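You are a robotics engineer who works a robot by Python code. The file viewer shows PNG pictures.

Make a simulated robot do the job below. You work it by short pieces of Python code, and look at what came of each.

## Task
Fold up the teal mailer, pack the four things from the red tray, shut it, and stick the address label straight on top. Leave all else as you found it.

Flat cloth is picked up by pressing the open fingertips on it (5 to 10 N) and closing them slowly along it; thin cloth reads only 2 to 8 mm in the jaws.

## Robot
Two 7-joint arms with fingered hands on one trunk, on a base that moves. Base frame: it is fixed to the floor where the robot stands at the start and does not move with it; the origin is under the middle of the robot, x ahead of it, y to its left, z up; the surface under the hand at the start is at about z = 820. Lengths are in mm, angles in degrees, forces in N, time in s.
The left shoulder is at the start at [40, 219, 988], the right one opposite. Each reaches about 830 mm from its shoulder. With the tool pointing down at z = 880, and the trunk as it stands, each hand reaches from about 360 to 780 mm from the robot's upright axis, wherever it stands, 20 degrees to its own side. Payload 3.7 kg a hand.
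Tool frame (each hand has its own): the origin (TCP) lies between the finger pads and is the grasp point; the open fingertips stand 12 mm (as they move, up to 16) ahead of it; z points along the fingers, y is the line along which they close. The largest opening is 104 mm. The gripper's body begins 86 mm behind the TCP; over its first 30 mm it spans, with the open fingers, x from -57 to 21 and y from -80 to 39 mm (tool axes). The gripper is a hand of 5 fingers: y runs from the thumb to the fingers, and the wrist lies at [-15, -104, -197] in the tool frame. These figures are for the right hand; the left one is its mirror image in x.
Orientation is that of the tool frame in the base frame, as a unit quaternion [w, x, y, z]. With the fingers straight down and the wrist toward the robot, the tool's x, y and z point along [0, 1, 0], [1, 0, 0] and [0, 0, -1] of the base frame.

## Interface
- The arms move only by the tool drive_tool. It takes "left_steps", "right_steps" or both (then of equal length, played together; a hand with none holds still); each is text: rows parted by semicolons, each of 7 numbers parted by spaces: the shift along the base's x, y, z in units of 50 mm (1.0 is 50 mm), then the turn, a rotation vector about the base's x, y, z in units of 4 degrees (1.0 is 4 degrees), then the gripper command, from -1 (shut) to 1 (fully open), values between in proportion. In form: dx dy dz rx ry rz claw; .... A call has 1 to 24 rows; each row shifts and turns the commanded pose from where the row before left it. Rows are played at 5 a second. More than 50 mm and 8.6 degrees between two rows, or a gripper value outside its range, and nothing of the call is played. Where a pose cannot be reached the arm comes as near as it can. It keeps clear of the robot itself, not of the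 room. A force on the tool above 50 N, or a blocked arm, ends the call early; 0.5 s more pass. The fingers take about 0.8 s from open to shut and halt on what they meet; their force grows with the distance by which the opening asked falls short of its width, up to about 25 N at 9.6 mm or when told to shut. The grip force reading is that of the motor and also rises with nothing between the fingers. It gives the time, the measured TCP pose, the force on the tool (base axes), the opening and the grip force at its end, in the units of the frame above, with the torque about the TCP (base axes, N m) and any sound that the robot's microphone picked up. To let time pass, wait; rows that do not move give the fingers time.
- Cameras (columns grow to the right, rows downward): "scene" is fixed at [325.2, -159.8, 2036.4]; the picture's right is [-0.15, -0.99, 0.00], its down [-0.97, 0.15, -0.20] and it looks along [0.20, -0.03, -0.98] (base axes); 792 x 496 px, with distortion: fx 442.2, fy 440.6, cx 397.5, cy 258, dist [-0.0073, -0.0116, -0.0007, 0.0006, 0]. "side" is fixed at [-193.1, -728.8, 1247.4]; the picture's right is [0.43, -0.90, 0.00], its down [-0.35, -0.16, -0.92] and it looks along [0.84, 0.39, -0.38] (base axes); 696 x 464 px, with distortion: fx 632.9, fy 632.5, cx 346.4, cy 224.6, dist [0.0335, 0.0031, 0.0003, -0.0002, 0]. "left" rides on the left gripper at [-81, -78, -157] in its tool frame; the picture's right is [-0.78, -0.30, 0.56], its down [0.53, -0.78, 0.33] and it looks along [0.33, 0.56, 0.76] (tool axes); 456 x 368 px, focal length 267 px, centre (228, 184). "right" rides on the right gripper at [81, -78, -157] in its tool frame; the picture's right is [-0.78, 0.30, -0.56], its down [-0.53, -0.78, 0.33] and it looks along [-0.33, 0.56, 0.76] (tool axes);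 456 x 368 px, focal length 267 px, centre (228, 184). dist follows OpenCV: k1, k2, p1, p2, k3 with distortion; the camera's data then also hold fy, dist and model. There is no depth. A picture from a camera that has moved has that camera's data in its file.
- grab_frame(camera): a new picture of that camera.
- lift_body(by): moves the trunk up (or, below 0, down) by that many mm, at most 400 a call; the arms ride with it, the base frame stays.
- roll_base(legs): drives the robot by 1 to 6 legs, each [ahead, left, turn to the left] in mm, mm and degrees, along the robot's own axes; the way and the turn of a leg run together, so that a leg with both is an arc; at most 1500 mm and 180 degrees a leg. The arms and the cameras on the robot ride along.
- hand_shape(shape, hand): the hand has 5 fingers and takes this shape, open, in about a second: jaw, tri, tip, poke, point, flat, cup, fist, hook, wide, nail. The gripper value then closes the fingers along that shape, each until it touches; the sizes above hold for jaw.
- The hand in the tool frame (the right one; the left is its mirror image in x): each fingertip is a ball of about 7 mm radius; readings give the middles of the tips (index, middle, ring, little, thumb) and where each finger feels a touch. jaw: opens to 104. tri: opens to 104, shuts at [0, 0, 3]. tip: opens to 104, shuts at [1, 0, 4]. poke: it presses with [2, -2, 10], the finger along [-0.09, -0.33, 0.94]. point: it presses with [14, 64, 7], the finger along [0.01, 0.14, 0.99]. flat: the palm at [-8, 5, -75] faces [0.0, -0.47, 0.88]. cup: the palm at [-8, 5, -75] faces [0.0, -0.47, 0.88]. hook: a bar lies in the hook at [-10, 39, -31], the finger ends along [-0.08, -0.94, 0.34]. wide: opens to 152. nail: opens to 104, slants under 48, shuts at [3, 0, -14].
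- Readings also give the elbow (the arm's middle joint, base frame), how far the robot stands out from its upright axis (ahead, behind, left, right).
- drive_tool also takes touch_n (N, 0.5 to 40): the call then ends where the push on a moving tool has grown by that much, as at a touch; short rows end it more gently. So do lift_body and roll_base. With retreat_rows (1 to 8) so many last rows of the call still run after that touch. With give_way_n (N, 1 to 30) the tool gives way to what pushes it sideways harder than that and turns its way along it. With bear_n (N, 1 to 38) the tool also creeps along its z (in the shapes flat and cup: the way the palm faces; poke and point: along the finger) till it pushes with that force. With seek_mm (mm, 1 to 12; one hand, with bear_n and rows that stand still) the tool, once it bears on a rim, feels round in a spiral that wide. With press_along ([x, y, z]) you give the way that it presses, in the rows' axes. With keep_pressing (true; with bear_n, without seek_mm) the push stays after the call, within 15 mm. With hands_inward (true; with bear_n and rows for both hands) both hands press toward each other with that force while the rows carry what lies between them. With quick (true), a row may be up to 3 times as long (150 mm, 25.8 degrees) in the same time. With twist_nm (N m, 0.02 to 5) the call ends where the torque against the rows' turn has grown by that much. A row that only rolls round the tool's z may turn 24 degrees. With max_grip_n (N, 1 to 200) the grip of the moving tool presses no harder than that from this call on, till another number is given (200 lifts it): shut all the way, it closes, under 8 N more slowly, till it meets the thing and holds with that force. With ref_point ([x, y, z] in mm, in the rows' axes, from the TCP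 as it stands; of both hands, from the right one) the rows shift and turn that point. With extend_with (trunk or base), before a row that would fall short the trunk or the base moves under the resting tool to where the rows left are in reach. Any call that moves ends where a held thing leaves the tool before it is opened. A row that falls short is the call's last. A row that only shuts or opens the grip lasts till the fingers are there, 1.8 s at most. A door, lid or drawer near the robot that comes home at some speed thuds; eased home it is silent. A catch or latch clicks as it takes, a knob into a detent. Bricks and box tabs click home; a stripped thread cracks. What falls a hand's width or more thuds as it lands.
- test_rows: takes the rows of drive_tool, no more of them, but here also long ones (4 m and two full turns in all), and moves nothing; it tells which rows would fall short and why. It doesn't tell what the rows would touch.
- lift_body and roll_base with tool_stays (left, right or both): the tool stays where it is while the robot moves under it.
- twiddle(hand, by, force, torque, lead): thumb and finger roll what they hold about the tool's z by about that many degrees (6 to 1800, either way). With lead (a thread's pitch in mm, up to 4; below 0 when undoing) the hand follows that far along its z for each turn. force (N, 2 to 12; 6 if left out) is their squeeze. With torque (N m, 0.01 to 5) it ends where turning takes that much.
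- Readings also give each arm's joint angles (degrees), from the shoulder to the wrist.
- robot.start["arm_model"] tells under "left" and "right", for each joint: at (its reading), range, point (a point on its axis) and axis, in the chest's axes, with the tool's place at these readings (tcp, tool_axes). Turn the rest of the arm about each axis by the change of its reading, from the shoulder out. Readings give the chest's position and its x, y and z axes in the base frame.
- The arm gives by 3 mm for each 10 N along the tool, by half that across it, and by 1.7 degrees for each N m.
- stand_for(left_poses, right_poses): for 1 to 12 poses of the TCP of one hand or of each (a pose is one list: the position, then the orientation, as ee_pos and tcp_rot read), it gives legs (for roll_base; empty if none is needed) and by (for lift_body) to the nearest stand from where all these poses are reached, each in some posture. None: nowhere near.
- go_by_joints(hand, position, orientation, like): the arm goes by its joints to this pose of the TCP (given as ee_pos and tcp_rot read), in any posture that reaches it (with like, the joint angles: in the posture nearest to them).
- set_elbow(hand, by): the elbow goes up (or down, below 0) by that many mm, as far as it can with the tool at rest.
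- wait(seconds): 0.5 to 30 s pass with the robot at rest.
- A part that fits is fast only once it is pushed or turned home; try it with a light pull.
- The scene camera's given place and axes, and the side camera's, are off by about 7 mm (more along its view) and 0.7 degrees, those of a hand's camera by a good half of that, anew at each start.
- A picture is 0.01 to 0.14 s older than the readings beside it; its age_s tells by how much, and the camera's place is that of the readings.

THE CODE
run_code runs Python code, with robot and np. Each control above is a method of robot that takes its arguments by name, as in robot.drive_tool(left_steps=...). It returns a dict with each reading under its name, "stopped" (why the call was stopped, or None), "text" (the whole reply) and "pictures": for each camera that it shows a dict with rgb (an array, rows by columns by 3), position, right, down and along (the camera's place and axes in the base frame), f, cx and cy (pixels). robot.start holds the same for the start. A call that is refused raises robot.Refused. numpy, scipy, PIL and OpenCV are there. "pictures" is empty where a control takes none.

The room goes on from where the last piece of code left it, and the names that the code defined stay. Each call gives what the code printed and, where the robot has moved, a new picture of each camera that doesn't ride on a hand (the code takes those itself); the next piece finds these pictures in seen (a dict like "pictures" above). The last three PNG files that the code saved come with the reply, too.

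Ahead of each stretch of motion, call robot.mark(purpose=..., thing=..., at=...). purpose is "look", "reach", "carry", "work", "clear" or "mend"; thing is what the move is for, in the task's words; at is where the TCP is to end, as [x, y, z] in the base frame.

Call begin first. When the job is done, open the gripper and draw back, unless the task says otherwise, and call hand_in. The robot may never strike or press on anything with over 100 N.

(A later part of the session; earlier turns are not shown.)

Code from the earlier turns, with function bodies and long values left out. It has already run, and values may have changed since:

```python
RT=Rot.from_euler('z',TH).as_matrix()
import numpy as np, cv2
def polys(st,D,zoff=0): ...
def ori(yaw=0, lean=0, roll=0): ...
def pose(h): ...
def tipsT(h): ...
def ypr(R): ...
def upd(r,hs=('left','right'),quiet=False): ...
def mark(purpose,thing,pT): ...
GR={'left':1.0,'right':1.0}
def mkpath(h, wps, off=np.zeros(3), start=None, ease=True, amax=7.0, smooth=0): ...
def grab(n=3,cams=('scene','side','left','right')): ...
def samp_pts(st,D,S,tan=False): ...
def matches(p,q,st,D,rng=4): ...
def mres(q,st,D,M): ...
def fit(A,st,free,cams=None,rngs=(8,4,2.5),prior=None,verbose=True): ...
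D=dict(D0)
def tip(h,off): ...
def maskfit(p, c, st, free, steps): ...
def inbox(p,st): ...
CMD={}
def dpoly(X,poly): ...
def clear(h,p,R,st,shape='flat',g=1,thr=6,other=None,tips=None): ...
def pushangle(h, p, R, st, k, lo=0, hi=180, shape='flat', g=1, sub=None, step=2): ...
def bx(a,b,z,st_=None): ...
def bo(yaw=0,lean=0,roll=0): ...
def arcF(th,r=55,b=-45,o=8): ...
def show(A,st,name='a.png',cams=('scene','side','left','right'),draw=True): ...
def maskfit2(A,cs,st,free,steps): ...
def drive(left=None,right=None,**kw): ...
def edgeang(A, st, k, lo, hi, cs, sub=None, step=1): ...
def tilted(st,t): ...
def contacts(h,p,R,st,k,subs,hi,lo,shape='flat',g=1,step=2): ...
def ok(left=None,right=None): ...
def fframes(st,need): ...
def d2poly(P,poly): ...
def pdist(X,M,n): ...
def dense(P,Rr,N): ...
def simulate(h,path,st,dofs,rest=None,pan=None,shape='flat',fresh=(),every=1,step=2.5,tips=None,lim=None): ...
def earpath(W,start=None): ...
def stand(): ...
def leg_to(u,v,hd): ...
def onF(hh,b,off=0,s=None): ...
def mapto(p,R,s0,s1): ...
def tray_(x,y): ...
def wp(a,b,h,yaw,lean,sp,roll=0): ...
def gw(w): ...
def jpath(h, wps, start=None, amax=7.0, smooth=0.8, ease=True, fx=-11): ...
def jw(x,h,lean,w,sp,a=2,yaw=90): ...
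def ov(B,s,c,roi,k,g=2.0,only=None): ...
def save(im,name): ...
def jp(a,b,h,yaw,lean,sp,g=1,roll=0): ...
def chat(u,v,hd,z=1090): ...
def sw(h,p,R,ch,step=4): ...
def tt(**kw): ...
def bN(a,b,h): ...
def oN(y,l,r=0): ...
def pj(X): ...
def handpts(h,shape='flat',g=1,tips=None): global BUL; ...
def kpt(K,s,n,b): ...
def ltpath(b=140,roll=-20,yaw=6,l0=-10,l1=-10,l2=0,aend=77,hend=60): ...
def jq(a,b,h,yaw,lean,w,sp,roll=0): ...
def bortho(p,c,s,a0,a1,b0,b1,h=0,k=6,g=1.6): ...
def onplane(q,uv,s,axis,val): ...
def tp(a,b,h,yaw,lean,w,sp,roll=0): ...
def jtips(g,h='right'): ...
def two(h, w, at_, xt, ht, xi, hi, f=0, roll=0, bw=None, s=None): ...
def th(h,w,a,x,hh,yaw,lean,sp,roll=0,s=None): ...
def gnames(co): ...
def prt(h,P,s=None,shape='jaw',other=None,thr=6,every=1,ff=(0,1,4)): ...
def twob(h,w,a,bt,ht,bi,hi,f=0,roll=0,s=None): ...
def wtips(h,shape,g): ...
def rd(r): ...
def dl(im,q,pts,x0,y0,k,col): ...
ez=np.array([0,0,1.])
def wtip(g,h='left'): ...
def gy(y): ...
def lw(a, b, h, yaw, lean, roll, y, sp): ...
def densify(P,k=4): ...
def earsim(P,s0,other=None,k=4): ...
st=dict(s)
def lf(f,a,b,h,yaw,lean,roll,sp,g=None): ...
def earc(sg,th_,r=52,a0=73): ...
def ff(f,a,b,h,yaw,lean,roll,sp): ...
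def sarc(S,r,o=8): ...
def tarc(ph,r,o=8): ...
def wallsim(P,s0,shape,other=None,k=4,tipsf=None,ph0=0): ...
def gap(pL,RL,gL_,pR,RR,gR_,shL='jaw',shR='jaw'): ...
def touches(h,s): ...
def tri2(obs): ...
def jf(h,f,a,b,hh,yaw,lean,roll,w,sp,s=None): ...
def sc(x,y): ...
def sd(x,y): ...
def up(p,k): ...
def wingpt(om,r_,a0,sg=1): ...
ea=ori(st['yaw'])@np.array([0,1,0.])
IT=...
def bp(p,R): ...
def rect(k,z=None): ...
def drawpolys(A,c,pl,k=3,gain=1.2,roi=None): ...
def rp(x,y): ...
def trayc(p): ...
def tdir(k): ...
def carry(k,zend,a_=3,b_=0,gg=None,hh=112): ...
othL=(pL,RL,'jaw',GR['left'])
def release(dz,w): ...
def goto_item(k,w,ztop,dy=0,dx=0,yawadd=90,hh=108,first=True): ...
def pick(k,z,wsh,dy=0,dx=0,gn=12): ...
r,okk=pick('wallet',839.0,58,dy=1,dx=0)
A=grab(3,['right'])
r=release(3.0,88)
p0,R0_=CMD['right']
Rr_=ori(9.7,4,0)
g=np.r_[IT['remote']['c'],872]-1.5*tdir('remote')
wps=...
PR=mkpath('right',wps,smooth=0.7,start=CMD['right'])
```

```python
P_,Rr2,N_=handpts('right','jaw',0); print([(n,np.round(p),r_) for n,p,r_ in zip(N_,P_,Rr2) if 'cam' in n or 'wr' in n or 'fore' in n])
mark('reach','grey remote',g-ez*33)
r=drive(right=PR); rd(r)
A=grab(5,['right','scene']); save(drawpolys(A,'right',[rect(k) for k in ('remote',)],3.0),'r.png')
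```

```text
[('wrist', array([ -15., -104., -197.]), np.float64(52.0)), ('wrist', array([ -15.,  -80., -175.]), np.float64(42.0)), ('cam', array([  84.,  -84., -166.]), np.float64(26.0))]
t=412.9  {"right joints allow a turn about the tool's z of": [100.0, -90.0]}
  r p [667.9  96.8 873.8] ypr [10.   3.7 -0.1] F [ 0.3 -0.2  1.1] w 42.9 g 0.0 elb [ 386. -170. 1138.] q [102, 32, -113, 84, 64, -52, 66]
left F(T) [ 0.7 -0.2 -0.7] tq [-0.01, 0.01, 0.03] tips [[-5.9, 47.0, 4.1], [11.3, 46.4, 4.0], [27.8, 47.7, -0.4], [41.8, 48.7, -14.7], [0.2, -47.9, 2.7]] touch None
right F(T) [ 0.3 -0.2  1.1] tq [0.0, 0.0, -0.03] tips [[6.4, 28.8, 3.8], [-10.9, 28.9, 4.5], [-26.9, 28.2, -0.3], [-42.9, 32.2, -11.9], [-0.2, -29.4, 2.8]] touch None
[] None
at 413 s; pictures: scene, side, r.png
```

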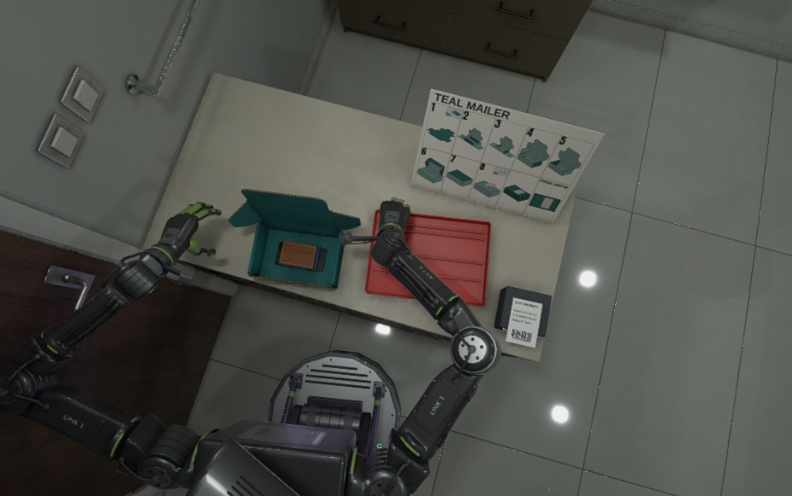

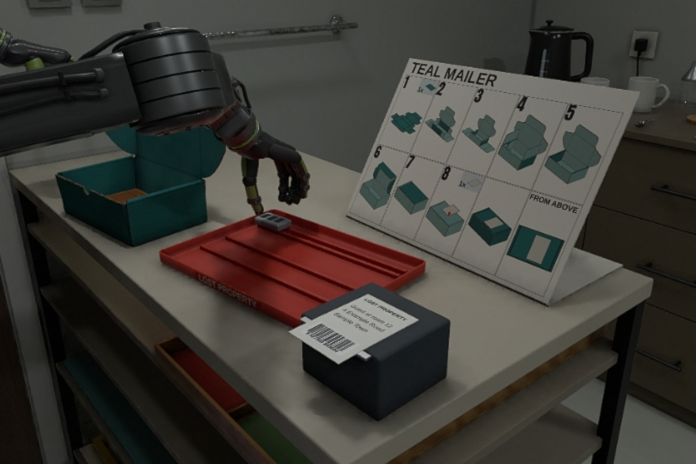

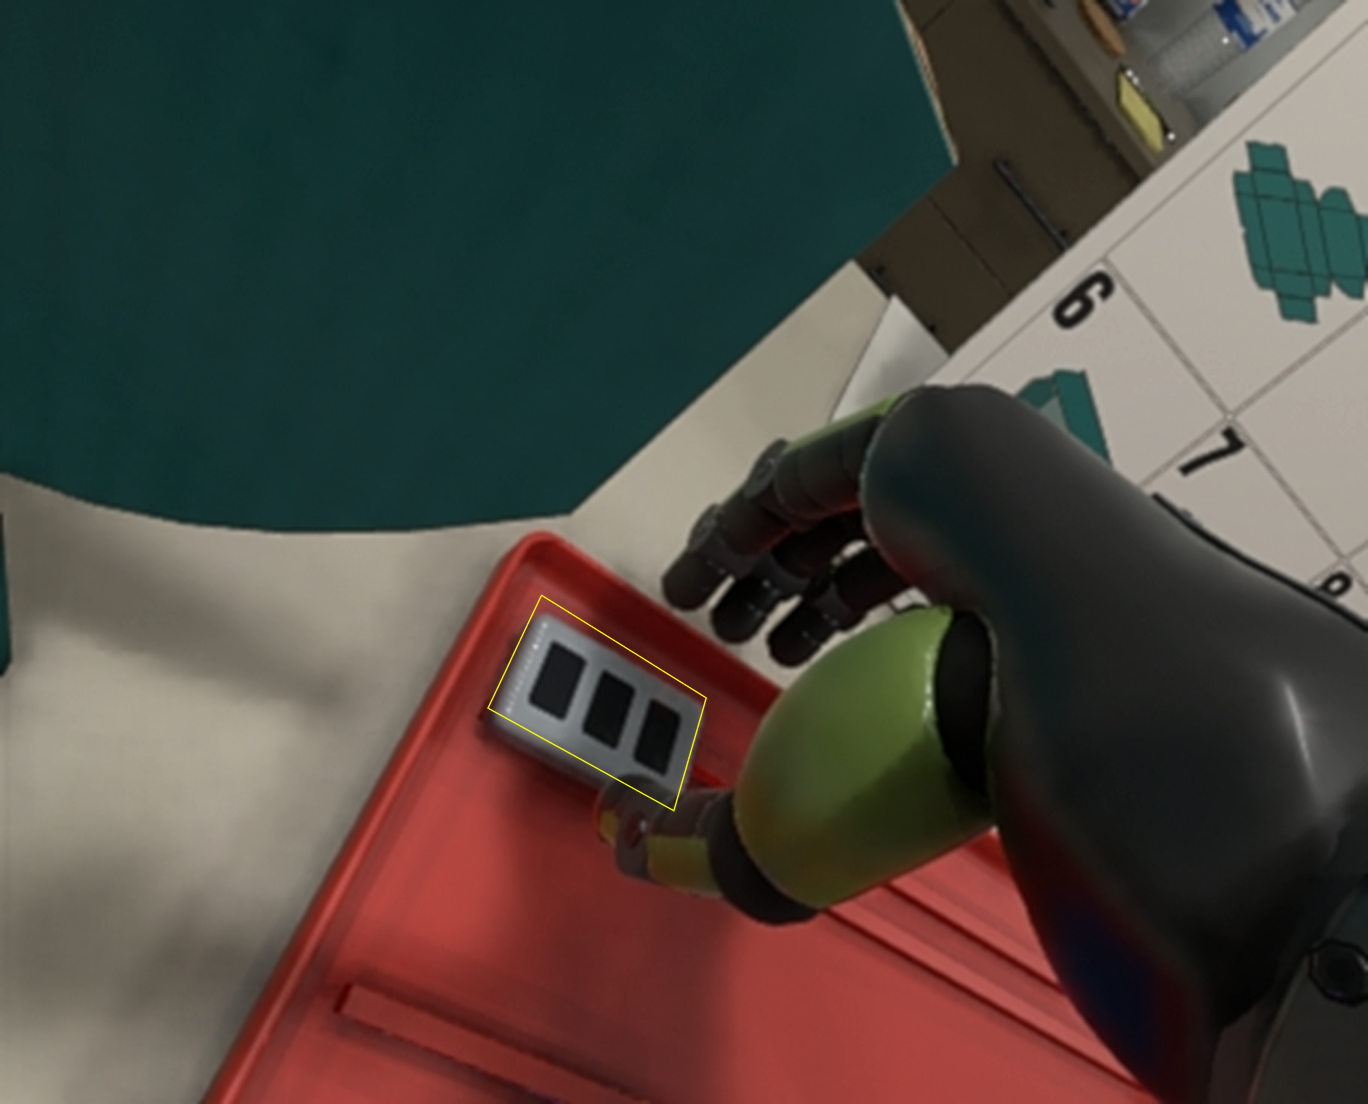

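```python
r,okk=pick('remote',838.3,30,dy=2,dx=-2.2,gn=8)
print(okk,r['right_gripper_width'])
if okk and 28<r['right_gripper_width']<40:
    p0,R0_=CMD['right']; Rp=bo(0,4); zend=864.5
    wps=[(p0+ez*14,R0_,8),(p0+ez*45-ea*6,R0_,22),(bx(40,-228,100),R0_,38),(bx(-2,-150,110),Rp,42),(bx(-3,-20,110),Rp,40),(bx(0,0,80),Rp,28),(np.r_[bx(0,0,0)[:2],zend+12],Rp,18),(np.r_[bx(0,0,0)[:2],zend],Rp,7)]
    PR=mkpath('right',wps,smooth=0.7,start=CMD['right'])
    print([clear('right',p,R,st,'jaw',gw(48),15) for p,R,g_ in PR])
    mark('carry','grey remote',PR[-1][0])
    if ok(right=PR):
        r=drive(right=PR); rd(r)
A=grab(3,['right']); save(up(A['right'],2.2),'r.png')
```

```text
t=414.2  {"right joints allow a turn about the tool's z of": [100.0, -30.0]}
  r p [666.5  98.  840.5] ypr [10.   3.9 -0.1] F [-0.   0.3  0.4] w 43.2 g 0.1 elb [ 389. -164. 1120.] q [98, 32, -114, 84, 59, -50, 69]
left F(T) [ 0.8  0.5 -1. ] tq [0.02, -0.02, 0.0] tips [[-5.9, 47.0, 4.1], [11.3, 46.4, 4.0], [27.8, 47.7, -0.4], [41.8, 48.7, -14.7], [0.2, -47.9, 2.7]] touch None
right F(T) [-0.   0.3  0.4] tq [0.0, -0.03, 0.0] tips [[6.4, 28.8, 3.8], [-10.7, 28.0, 4.2], [-26.9, 28.2, -0.3], [-42.9, 32.2, -11.9], [-0.2, -29.4, 2.8]] touch None
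[] None
t=415.6  {'left_mean force': [0.13, -0.12, 0.03], 'right_mean force': [0.14, -0.2, 0.06], 'right_touch': [[5.6, 15.4, 4.0], [-10.8, 16.0, 3.9], [-27.1, 15.3, -1.1], None, [1.4, -17.7, 2.7]], "right joints allow a turn about the tool's z of": [100.0, -30.0]}
  r p [666.4  97.7 840.3] ypr [10.   3.9 -0.1] F [-0.6  0.4  0.3] w 29.0 g 8.2 elb [ 389. -164. 1120.] q [98, 32, -114, 84, 59, -50, 69]
left F(T) [ 0.4 -0.9 -1. ] tq [0.02, -0.01, -0.01] tips [[-5.9, 47.0, 4.1], [11.3, 46.4, 4.0], [27.8, 47.7, -0.4], [41.8, 48.7, -14.7], [0.2, -47.9, 2.7]] touch None
right F(T) [-0.6  0.4  0.3] tq [0.01, 0.02, -0.01] tips [[6.7, 20.3, 3.8], [-11.0, 20.7, 4.3], [-28.3, 20.9, -0.1], [-43.4, 18.0, -11.9], [0.9, -22.7, 2.6]] touch [[5.6, 15.4, 4.0], [-10.8, 16.0, 3.9], [-27.1, 15.3, -1.1], None, [1.4, -17.7, 2.7]]
[] None
True 29.0
[{'table': 'thumb0:7'}, {'table': 'thumb0:11'}, {}, {}, {}, {}, {}, {}, {}, {}, {}, {}, {}, {}, {}, {}, {}, {}]
t=419.3  {'right_touch': [[5.9, 15.8, 3.5], [-11.2, 15.8, 2.6], [-26.9, 16.0, 0.6], None, [1.0, -20.8, 7.6]], "right joints allow a turn about the tool's z of": [70.0, -140.0]}
  r p [517.7 311.5 869.4] ypr [7.7 3.8 0.2] F [-0.9 -0.3  6.3] w 30.4 g 8.4 elb [ 396.    0. 1150.] q [102, 2, -110, 89, 60, -73, 99]
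left F(T) [-0.  -0.4 -0.6] tq [0.01, 0.0, 0.01] tips [[-5.9, 47.0, 4.1], [11.3, 46.4, 4.0], [27.8, 47.7, -0.4], [41.8, 48.7, -14.7], [0.2, -47.9, 2.7]] touch None
right F(T) [-0.9 -0.3  6.3] tq [0.06, 0.16, 0.0] tips [[6.7, 20.3, 3.8], [-11.0, 20.7, 4.3], [-28.3, 20.9, -0.1], [-43.4, 18.0, -11.9], [-0.6, -22.8, 2.3]] touch [[5.9, 15.8, 3.5], [-11.2, 15.8, 2.6], [-26.9, 16.0, 0.6], None, [1.0, -20.8, 7.6]]
[] None
at 419 s; pictures: scene, side, r.png
```

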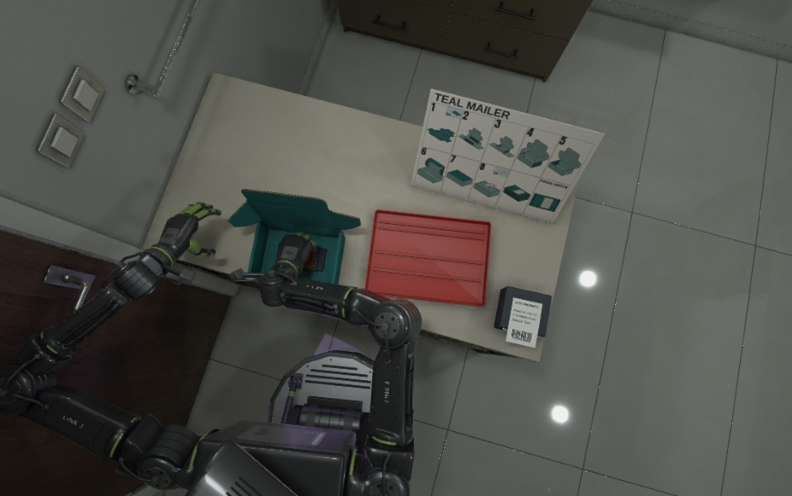

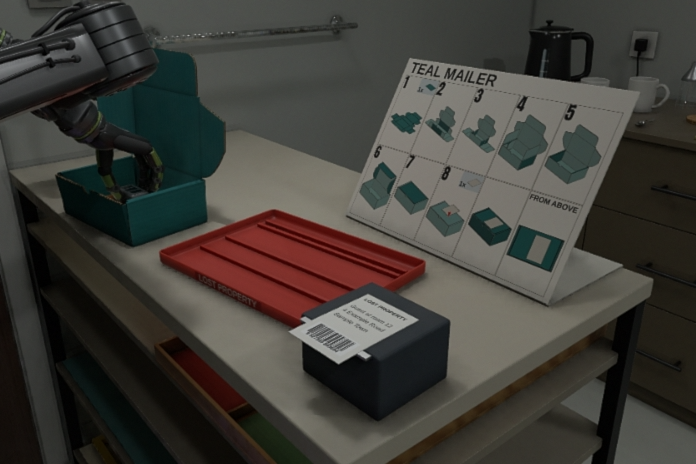

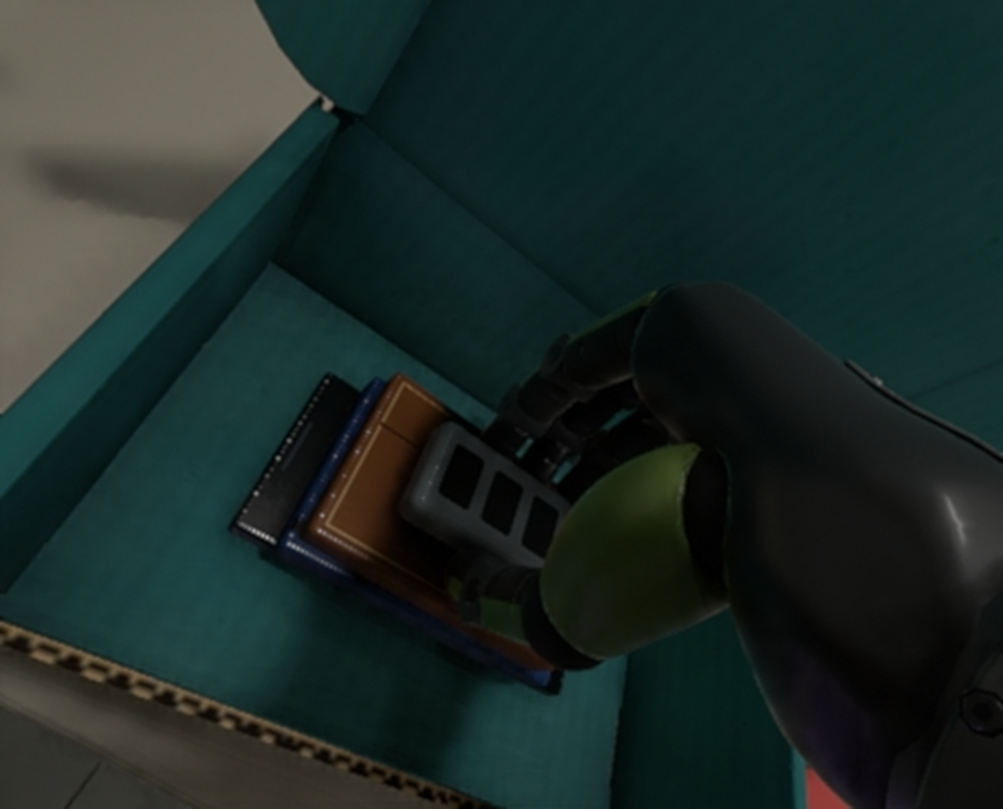

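```python
p0,R0_=CMD['right']
r=drive(right=[(p0,R0_,GR['right']),(p0+ez*2.5,R0_,GR['right']),(p0+ez*3.5,R0_,gw(62))],quiet=True); rd(r)
pL,RL=pose('left'); print(inbox(pL,st),ypr(RL))
def leftwall(yw,ln,ro,a_=-40):
    return mkpath('left',[tp(-35,172,165,yw*0.3,12,75,22,-12),tp(a_-4,125,125,yw*0.9,ln,55,25,ro),tp(a_,109,95,yw,ln,48,22,ro),tp(a_,109,60,yw,ln,48,14,ro)],smooth=0.7,amax=8)
for yw,ln,ro in[(-90,0,0),(-88,5,10),(-80,0,10)]:
    PL=leftwall(yw,ln,ro); print(yw,ln,ro,len(PL),tt(left=PL))
PL=leftwall(-88,0,8); prt('left',PL,thr=15)
```

```text
left F(T) [ 0.4 -0.8  0.1] tq [0.0, 0.01, 0.01] tips [[-5.9, 47.0, 4.1], [11.3, 46.4, 4.0], [27.8, 47.7, -0.4], [41.8, 48.7, -14.7], [0.2, -47.9, 2.7]] touch None
right F(T) [0.2 0.5 2.1] tq [0.02, 0.08, 0.0] tips [[6.4, 26.0, 3.4], [-10.7, 26.2, 4.3], [-27.1, 27.5, -0.5], [-43.4, 23.5, -12.1], [0.1, -26.5, 2.7]] touch [None, None, None, None, [4.0, -30.2, 12.8]]
[] None
[[  2.9 177.9 174.6]] [  8.5  15.  -15.2]
-90 0 0 17 every row is in reach
-88 5 10 17 every row is in reach
-80 0 10 16 every row is in reach
[  8.  15. -15.] i[ 49 172 185] m[ 50 188 180] t[-43 176 160] {}
[  5.  15. -15.] i[ 42 168 183] m[ 44 184 178] t[-47 179 159] {}
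[ -3.  14. -14.] i[ 27 161 179] m[ 31 177 175] t[-55 183 158] {'Wl': 'idx0:7'}
[-11.  13. -13.] i[ 11 155 175] m[ 18 170 171] t[-62 186 156] {'Wl': 'idx0:15'}
[-19.  12. -12.] i[ -3 149 170] m[  5 163 166] t[-66 187 154] {}
[-26.  12.  -9.] i[-10 141 164] m[ -1 154 161] t[-66 185 150] {}
[-34.  11.  -6.] i[-16 132 158] m[ -4 144 156] t[-63 182 145] {}
[-41.   9.  -2.] i[-22 124 151] m[ -9 135 150] t[-61 177 141] {'Wl': 'lit0:13'}
[-49.   8.   0.] i[-27 117 144] m[-13 126 143] t[-58 173 136] {'Wl': 'lit0:12'}
[-56.   6.   3.] i[-33 110 137] m[-18 118 137] t[-55 167 132] {}
[-63.   3.   5.] i[-38 104 130] m[-22 110 131] t[-52 161 128] {}
[-70.   1.   8.] i[-43  98 121] m[-26 102 123] t[-49 154 122] {}
[-76.   0.   8.] i[-45  92 107] m[-28  94 109] t[-45 144 109] {}
[-81.  -0.   8.] i[-45  87  90] m[-28  88  92] t[-41 135  92] {}
[-81.  -0.   8.] i[-45  85  76] m[-28  86  78] t[-40 133  77] {'Sl': 'thumb0:13', 'Ul': 'thumb0:13', 'Il': 'mid0:13'}
[-81.  -0.   8.] i[-45  85  62] m[-28  86  64] t[-40 133  64] {'Sl': 'thumb0:12', 'Ul': 'thumb1:13', 'Il': 'mid0:13'}
[-81.  -0.   8.] i[-45  85  56] m[-28  86  58] t[-40 133  57] {'Sl': 'thumb0:12', 'Ul': 'thumb1:13', 'Il': 'mid0:13'}
at 420 s; pictures: scene, side
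```

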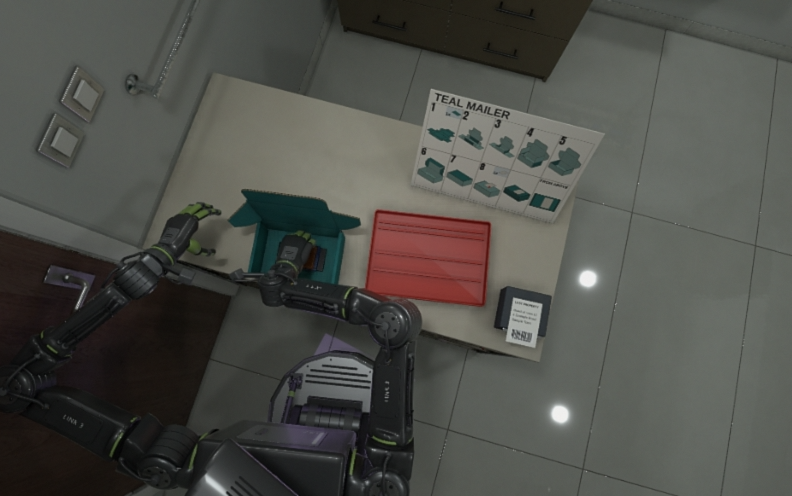

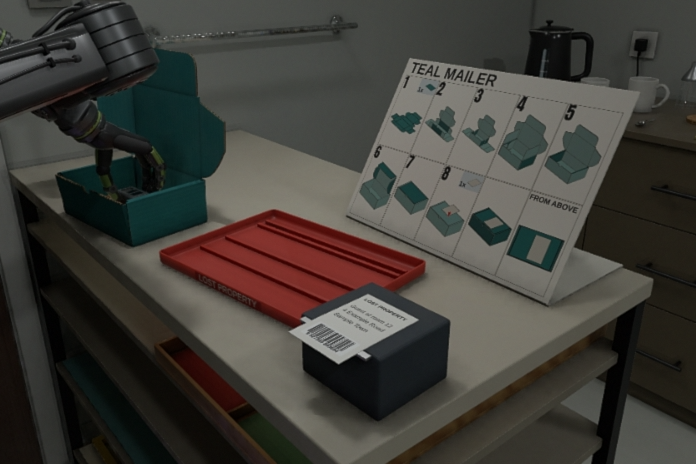

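```python
p0,R0_=CMD['right']
wps=[(p0+ez*18,R0_,10),(bx(0,-3,95),R0_,30),jf('right',0,36,-70,132,0,4,4,80,38),jf('right',0,48,-182,146,0,4,15,96,36),jf('right',0,80,-197,142,0,0,22,96,25),jf('right',0,104,-178,138,0,0,27,96,20),jf('right',0,102,-161,137,0,0,30,96,15)]
PR=mkpath('right',wps,smooth=0.8,start=CMD['right'])
PL=leftwall(-88,0,8)
n=max(len(PR),len(PL)); PL2=[PL[0]]*(n-len(PL))+PL if len(PL)<n else PL
for i in range(n):
    a_=PL2[min(i,len(PL2)-1)]; b_=PR[min(i,len(PR)-1)]
    print(i,gap(*a_,*b_),clear('right',b_[0],b_[1],st,'jaw',b_[2],10))
if ok(left=PL2,right=PR):
    mark('reach','right wing of the mailer lid, and left wall to steady it',PR[-1][0])
    r=drive(left=PL2,right=PR); rd(r)
A=grab(5,['scene','side','left','right'])
s2=fit(A,dict(st),['u','v','yaw','L','Wl'],cams=['scene','side','left']); print(s2)
show(A,s2,'w.png',cams=['scene','left','right'])
```

```text
0 thumb2-cam:75 {}
1 thumb4-cam:76 {}
2 thumb4-cam:77 {}
3 thumb5-cam:81 {}
4 cam-cam:97 {}
5 palm-cam:122 {}
6 palm-cam:150 {}
7 palm-cam:182 {}
8 idx8-cam:215 {}
9 idx8-cam:244 {}
10 idx8-cam:265 {}
11 mid4-thumb0:267 {}
12 mid4-thumb0:249 {}
13 mid4-thumb0:230 {}
14 mid4-thumb0:221 {'Wr': 'idx3:8'}
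15 mid4-thumb0:222 {'Wr': 'idx3:8'}
16 mid4-thumb0:223 {'Wr': 'idx3:8'}
t=424.6  {"left joints allow a turn about the tool's z of": [140.0, -40.0], "right joints allow a turn about the tool's z of": [130.0, -130.0]}
  l p [460.6 413.8 883.2] ypr [-80.6   0.1   7.9] F [ 0.4 -0.   0.6] w 33.7 g 0.0 elb [ 168.  643. 1124.] q [102, 54, -107, 96, 125, -54, -65]
  r p [592.1 151.5 960.5] ypr [ 7.7 -0.1 29.9] F [ 0.5 -0.1  0.4] w 82.2 g 0.1 elb [ 357. -230. 1138.] q [103, 44, -101, 100, 75, -46, 77]
left F(T) [ 0.4 -0.   0.6] tq [0.01, 0.03, 0.01] tips [[-5.9, 23.1, 3.6], [11.4, 23.4, 3.6], [27.2, 24.0, 1.5], [42.8, 27.1, -12.2], [0.4, -24.0, 3.2]] touch None
right F(T) [ 0.5 -0.1  0.4] tq [0.03, -0.02, -0.01] tips [[5.9, 46.9, 5.0], [-11.0, 47.1, 4.0], [-27.8, 48.6, 0.5], [-42.6, 48.0, -14.8], [-1.7, -47.9, 2.6]] touch None
[] None
u=516.8(0.3) v=311.0(0.3) yaw=7.7(0.2) L=1.1(0.2) Wl=50.4(1.4) {'scene': (230, 0.22), 'side': (87, 0.22), 'left': (44, 3.09)}
{'u': 516.8390729449818, 'v': 311.0061606489169, 'z': 822, 'yaw': 7.723395350297826, 'roll': 0, 'pitch': 0, 'F': 84, 'K': 86, 'Sl': 90, 'Sr': 90, 'EKr': 90, 'EFr': 90, 'Ur': 90, 'Ir': 90, 'EKl': 90, 'EFl': 90, 'Ul': 90, 'Il': 90, 'L': 1.0606914691882492, 'Wl': 50.40874133517096}
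at 425 s; pictures: scene, side, w.png
```

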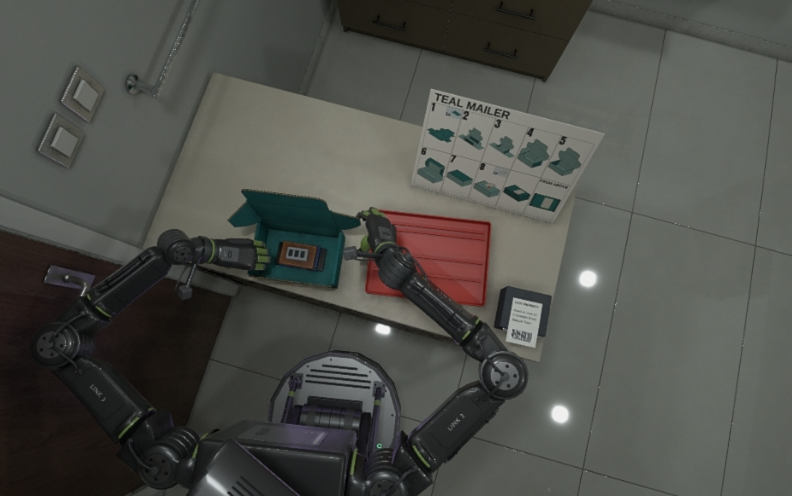

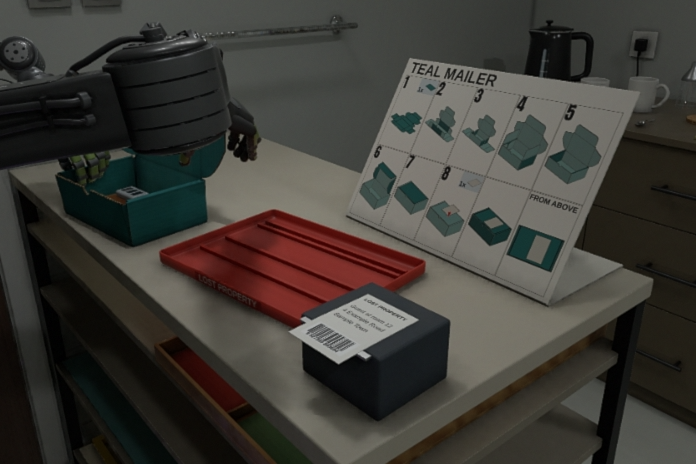

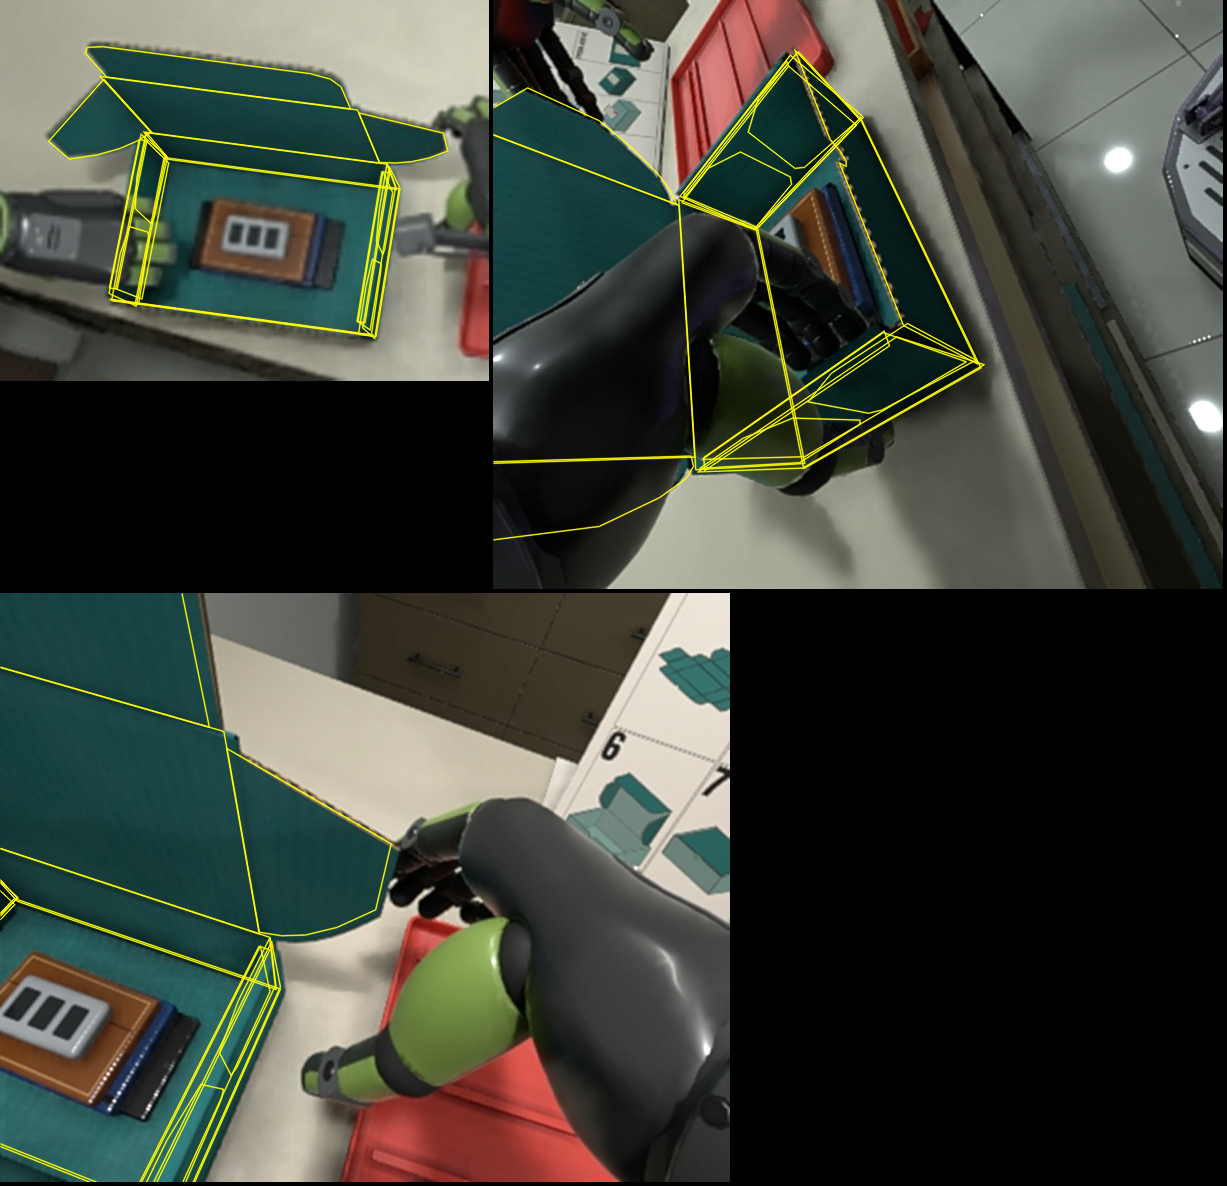

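```python
st.update(u=516.8,v=311,yaw=7.6,L=1.1,Wl=49)
mark('work','teal mailer (hold its left wall)',CMD['left'][0])
r=robot.drive_tool(left_steps='0 0 0 0 0 0 %.3f;0 0 0 0 0 0 -1;0 0 -0.06 0 0 0 -1'%gw(32),max_grip_n=20); GR['left']=-1; CMD['left']=(CMD['left'][0]-ez*3,CMD['left'][1]); upd(r,hs=('left',)); rd(r)
if 3<r['left_gripper_width']<14:
    wp2=[]
    for om,r_,a0,ro in [(0,53,81,31),(25,50,78,33),(50,46,75,35),(75,43,75,35),(103,40,77,35)]:
        a_,b_=wingpt(om,r_,a0,-1); wp2.append(jf('right',0,a_,b_,137,0,0,ro,96,9))
    PR=mkpath('right',wp2,smooth=0.7,start=CMD['right'])
    print([gap(*pose('left'),-1,*p) for p in PR[::4]])
    mark('work','right wing of the mailer lid',PR[-1][0])
    r=drive(right=PR,hold=3); rd(r); print(r.get('right_mean force'), RT.T@np.array(r.get('right_mean force')))
    A=grab(5,['scene','side','right'])
    s2=fit(A,dict(st,Wr=100,L=3),['u','v','yaw','L','Wr'],cams=['scene','side','right']); print(s2)
    show(A,s2,'w.png',cams=['scene','right'])
```

```text
t=426.7  {'left_touch': [[-6.1, 5.3, 3.9], [11.3, 5.1, 3.3], [27.7, 6.7, -1.0], [42.1, 5.3, -10.7], [-0.6, -4.6, 2.6]], "left joints allow a turn about the tool's z of": [140.0, -40.0]}
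  l p [460.1 413.5 882.8] ypr [-81.    0.1   8.2] F [-1.4 -0.1  4.4] w 7.2 g 19.8 elb [ 170.  641. 1121.] q [101, 54, -107, 96, 125, -54, -65]
left F(T) [-1.4 -0.1  4.4] tq [0.02, -0.02, -0.13] tips [[-6.3, 8.8, 4.4], [11.2, 10.4, 3.0], [26.5, 10.2, -1.2], [42.7, 7.7, -12.3], [0.5, -10.0, 1.9]] touch [[-6.1, 5.3, 3.9], [11.3, 5.1, 3.3], [27.7, 6.7, -1.0], [42.1, 5.3, -10.7], [-0.6, -4.6, 2.6]]
right F(T) [0.6 0.5 0.1] tq [0.0, 0.03, 0.01] tips [[5.9, 46.9, 5.0], [-11.0, 47.1, 4.0], [-27.8, 48.6, 0.5], [-42.6, 48.0, -14.8], [-1.7, -47.9, 2.6]] touch None
[] None
['mid5-thumb0:232', 'mid5-thumb0:221', 'mid6-thumb0:205', 'mid6-thumb0:175']
t=430.4  {'left_mean force': [-1.74, 2.25, 4.36], 'left_touch': [[-6.9, 2.6, 2.8], [10.3, 5.2, 2.5], [27.9, 6.8, -0.3], [42.8, 7.1, -9.7], [0.8, -6.5, 1.2]], 'right_mean force': [2.33, -3.6, 0.42], 'right_touch': [[7.3, 41.8, 5.7], [-11.2, 42.1, 6.0], None, [-43.7, 26.8, -45.8], None], "right joints allow a turn about the tool's z of": [150.0, -30.0]}
  r p [520.  198.2 961.4] ypr [ 7.4  0.2 34.7] F [ 2.8 -1.9  0.3] w 82.1 g 0.0 elb [ 362. -224. 1133.] q [101, 43, -98, 115, 61, -49, 100]
left F(T) [-1.9  0.8  3.1] tq [0.06, -0.15, -0.34] tips [[-7.3, 6.9, 3.8], [9.3, 10.1, 2.3], [27.3, 12.3, -0.6], [43.1, 10.6, -11.8], [0.0, -10.5, 2.1]] touch [[-6.9, 2.6, 2.8], [10.3, 5.2, 2.5], [27.9, 6.8, -0.3], [42.8, 7.1, -9.7], [0.8, -6.5, 1.2]]
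right F(T) [ 2.8 -1.9  0.3] tq [-0.05, -0.07, -0.09] tips [[7.8, 47.0, 4.4], [-10.8, 48.3, 4.2], [-27.8, 48.6, 0.5], [-42.6, 48.0, -14.8], [-1.7, -47.9, 2.6]] touch [[7.3, 41.8, 5.7], [-11.2, 42.1, 6.0], None, [-43.7, 26.8, -45.8], None]
[] None
[2.33, -3.6, 0.42] [ 3.6 -2.3  0.4]
u=501.2(0.4) v=304.8(0.3) yaw=1.9(0.3) L=18.9(0.7) Wr=100.0(10.0) {'scene': (165, 1.11), 'side': (59, 0.87), 'right': (45, 0.64)}
{'u': 501.23358531805343, 'v': 304.76046196364786, 'z': 822, 'yaw': 1.9321168487854607, 'roll': 0, 'pitch': 0, 'F': 84, 'K': 86, 'Sl': 90, 'Sr': 90, 'EKr': 90, 'EFr': 90, 'Ur': 90, 'Ir': 90, 'EKl': 90, 'EFl': 90, 'Ul': 90, 'Il': 90, 'L': 18.929117597530425, 'Wl': 49, 'Wr': 100.0}
at 430 s; pictures: scene, side, w.png
```

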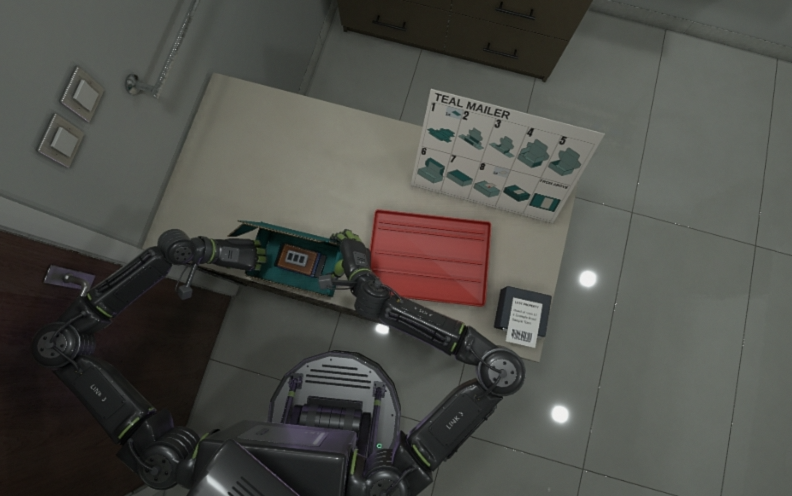

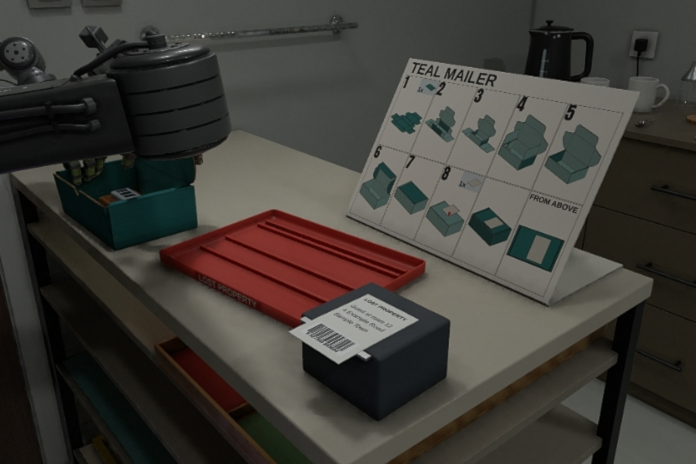

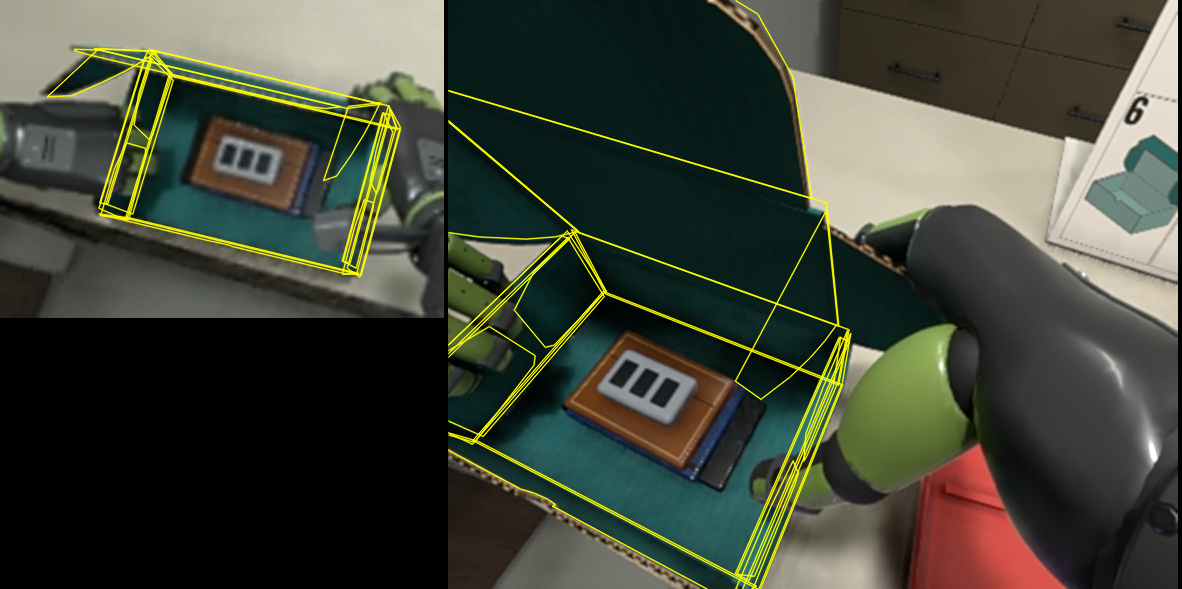

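```python
s2=fit(A,dict(s2,Wr=15),['u','v','yaw','L','Wr','Wl','K'],cams=['scene','side','right']); print(s2)
show(A,s2,'w.png',cams=['scene','right'])
print(np.round([inbox(t,s2)[0] for t in tipsT('right')]))
print(np.round([inbox(t,s2)[0] for t in tipsT('left')]))
for n in('L','Wr'): print(n,np.round(inbox(polys(s2,D,-1)[n],s2)))
```

```text
u=502.4(0.2) v=305.0(0.3) yaw=1.1(0.2) L=12.8(0.8) Wr=15.0(10.0) Wl=53.1(2.1) K=90.6(0.4) {'scene': (189, 0.23), 'side': (46, 0.94), 'right': (44, 0.3)}
{'u': 502.43237549028026, 'v': 305.01751096207346, 'z': 822, 'yaw': 1.0852151538831245, 'roll': 0, 'pitch': 0, 'F': 84, 'K': 90.59705799232096, 'Sl': 90, 'Sr': 90, 'EKr': 90, 'EFr': 90, 'Ur': 90, 'Ir': 90, 'EKl': 90, 'EFl': 90, 'Ul': 90, 'Il': 90, 'L': 12.831871577793507, 'Wl': 53.11593213853177, 'Wr': 15.0}
[[  61.  -93.  140.]
 [  64. -108.  130.]
 [  66. -124.  123.]
 [  68. -145.  127.]
 [ -32. -112.  136.]]
[[-46. 102.  56.]
 [-30. 101.  60.]
 [-12. 101.  65.]
 [  2. 104.  79.]
 [-42. 120.  59.]]
L [[  70. -104.   75.]
 [  38. -104.  211.]
 [  38.  104.  211.]
 [  70.  104.   75.]]
Wr [[  70. -104.   77.]
 [  65. -118.   81.]
 [  59. -132.   90.]
 [  50. -150.  107.]
 [  39. -167.  132.]
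 [  28. -167.  178.]
 [  39. -104.  204.]]
at 430 s; pictures: w.png
```

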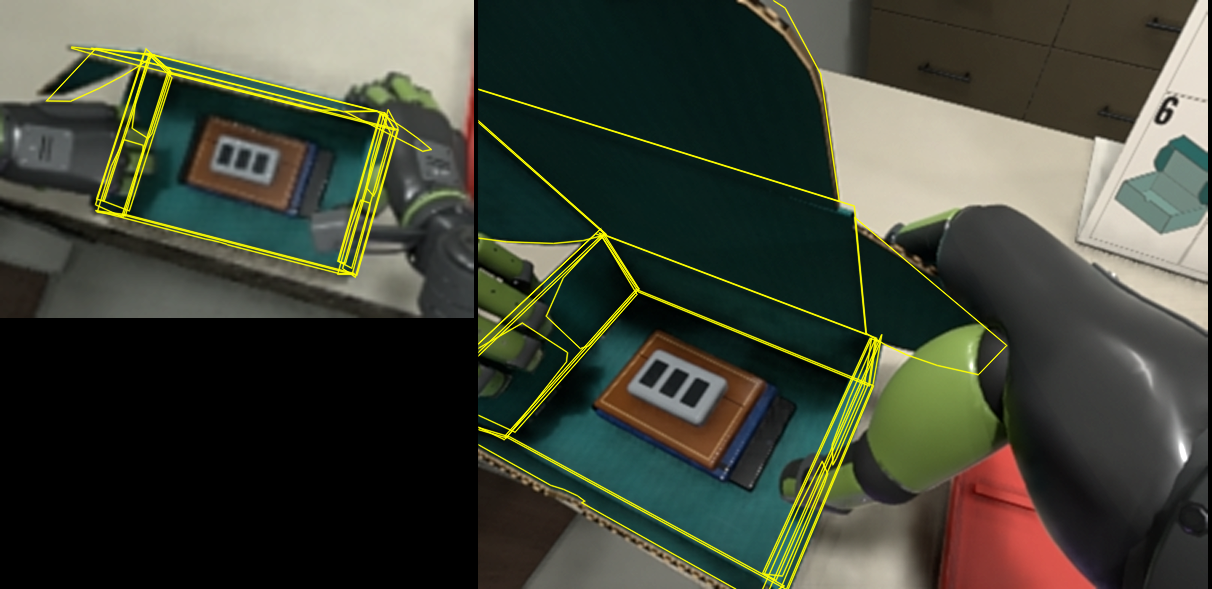

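```python
st.update({k:s2[k] for k in('u','v','yaw','L','K')}); st['Wr']=12
ea=ori(st['yaw'])@np.array([0,1,0.]); eb=ori(st['yaw'])@np.array([1,0,0.])
p0,R0_=CMD['right']; print(inbox(p0,st))
wps=[(p0+ea*16-eb*8+ez*3,R0_,8),tp(58,-132,158,0,0,76,12,28)]
PR=mkpath('right',wps,smooth=0.6,start=CMD['right'])
prt('right',PR,thr=8)
mark('mend','right wing of the mailer lid',PR[-1][0])
r=drive(right=PR); rd(r)
A=grab(5,['scene','side','left','right'])
s2=fit(A,dict(st,Wr=5,L=5,K=88,yaw=st['yaw']+1.5,u=st['u']+4),['u','v','yaw','L','K'],cams=['scene','side','right']); 
s2=fit(A,s2,['u','v','yaw','L','K','Wr','Wl'],cams=['scene','side','right']); print(s2)
show(A,s2,'w.png',cams=['scene','right'])
```

```text
[[  15.6 -104.4  136.2]]
[ 8. -0. 35.] i[ 62 -92 137] m[  64 -106  127] t[ -33 -109  134] {'L': 'mid0:-2', 'Wr': 'mid0:-2'}
[ 8. -0. 35.] i[ 65 -94 138] m[  67 -107  127] t[ -30 -110  135] {'L': 'mid0:2', 'Wr': 'mid0:2'}
[ 8. -0. 35.] i[ 72 -97 139] m[  73 -110  128] t[ -23 -113  136] {}
[ 8. -0. 35.] i[  78 -101  141] m[  80 -114  130] t[ -17 -117  138] {}
[ 6. -0. 33.] i[  83 -108  145] m[  84 -121  135] t[  -7 -120  143] {}
[ 4. -0. 31.] i[  88 -115  150] m[  89 -129  141] t[   4 -124  148] {}
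[ 2. -0. 29.] i[  93 -122  155] m[  93 -136  146] t[  14 -129  153] {}
[ 1. -0. 28.] i[  96 -125  158] m[  96 -140  149] t[  19 -131  156] {'Wr': 'thumb2:6'}
t=432.2  {'left_touch': [[-5.8, 2.3, 3.0], [11.4, 5.3, 3.5], [27.6, 7.5, -0.2], [43.8, 6.7, -10.6], [0.3, -6.5, 2.2]], "right joints allow a turn about the tool's z of": [130.0, -40.0]}
  r p [563.5 172.1 981.8] ypr [ 1.5 -0.1 27.9] F [ 0.7 -0.   0. ] w 58.4 g 0.1 elb [ 364. -212. 1160.] q [107, 41, -100, 107, 68, -56, 94]
left F(T) [-1.3 -0.7  4.1] tq [0.04, -0.12, -0.28] tips [[-6.9, 7.7, 3.4], [9.3, 10.1, 2.3], [27.3, 12.3, -0.6], [43.1, 10.6, -11.8], [0.0, -10.5, 2.1]] touch [[-5.8, 2.3, 3.0], [11.4, 5.3, 3.5], [27.6, 7.5, -0.2], [43.8, 6.7, -10.6], [0.3, -6.5, 2.2]]
right F(T) [ 0.7 -0.   0. ] tq [0.0, 0.0, 0.03] tips [[6.3, 36.8, 4.6], [-10.1, 37.0, 4.1], [-27.6, 38.1, -0.4], [-40.4, 37.1, -11.1], [0.3, -35.6, 2.3]] touch None
[] None
u=504.6(0.4) v=305.6(0.2) yaw=1.8(0.2) L=3.1(0.8) K=90.2(0.6) {'scene': (170, 0.44), 'side': (77, 0.8), 'right': (49, 0.48)}
u=504.5(0.4) v=305.5(0.3) yaw=1.9(0.3) L=1.4(1.1) K=91.5(0.8) Wr=3.3(1.4) Wl=46.5(1.6) {'scene': (169, 0.39), 'side': (75, 0.83), 'right': (49, 0.4)}
{'u': 504.4734767708198, 'v': 305.54665275625104, 'z': 822, 'yaw': 1.9328303318627769, 'roll': 0, 'pitch': 0, 'F': 84, 'K': 91.48468101747831, 'Sl': 90, 'Sr': 90, 'EKr': 90, 'EFr': 90, 'Ur': 90, 'Ir': 90, 'EKl': 90, 'EFl': 90, 'Ul': 90, 'Il': 90, 'L': 1.3549779807932487, 'Wl': 46.46542902828648, 'Wr': 3.349587588359199}
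at 432 s; pictures: scene, side, w.png
```

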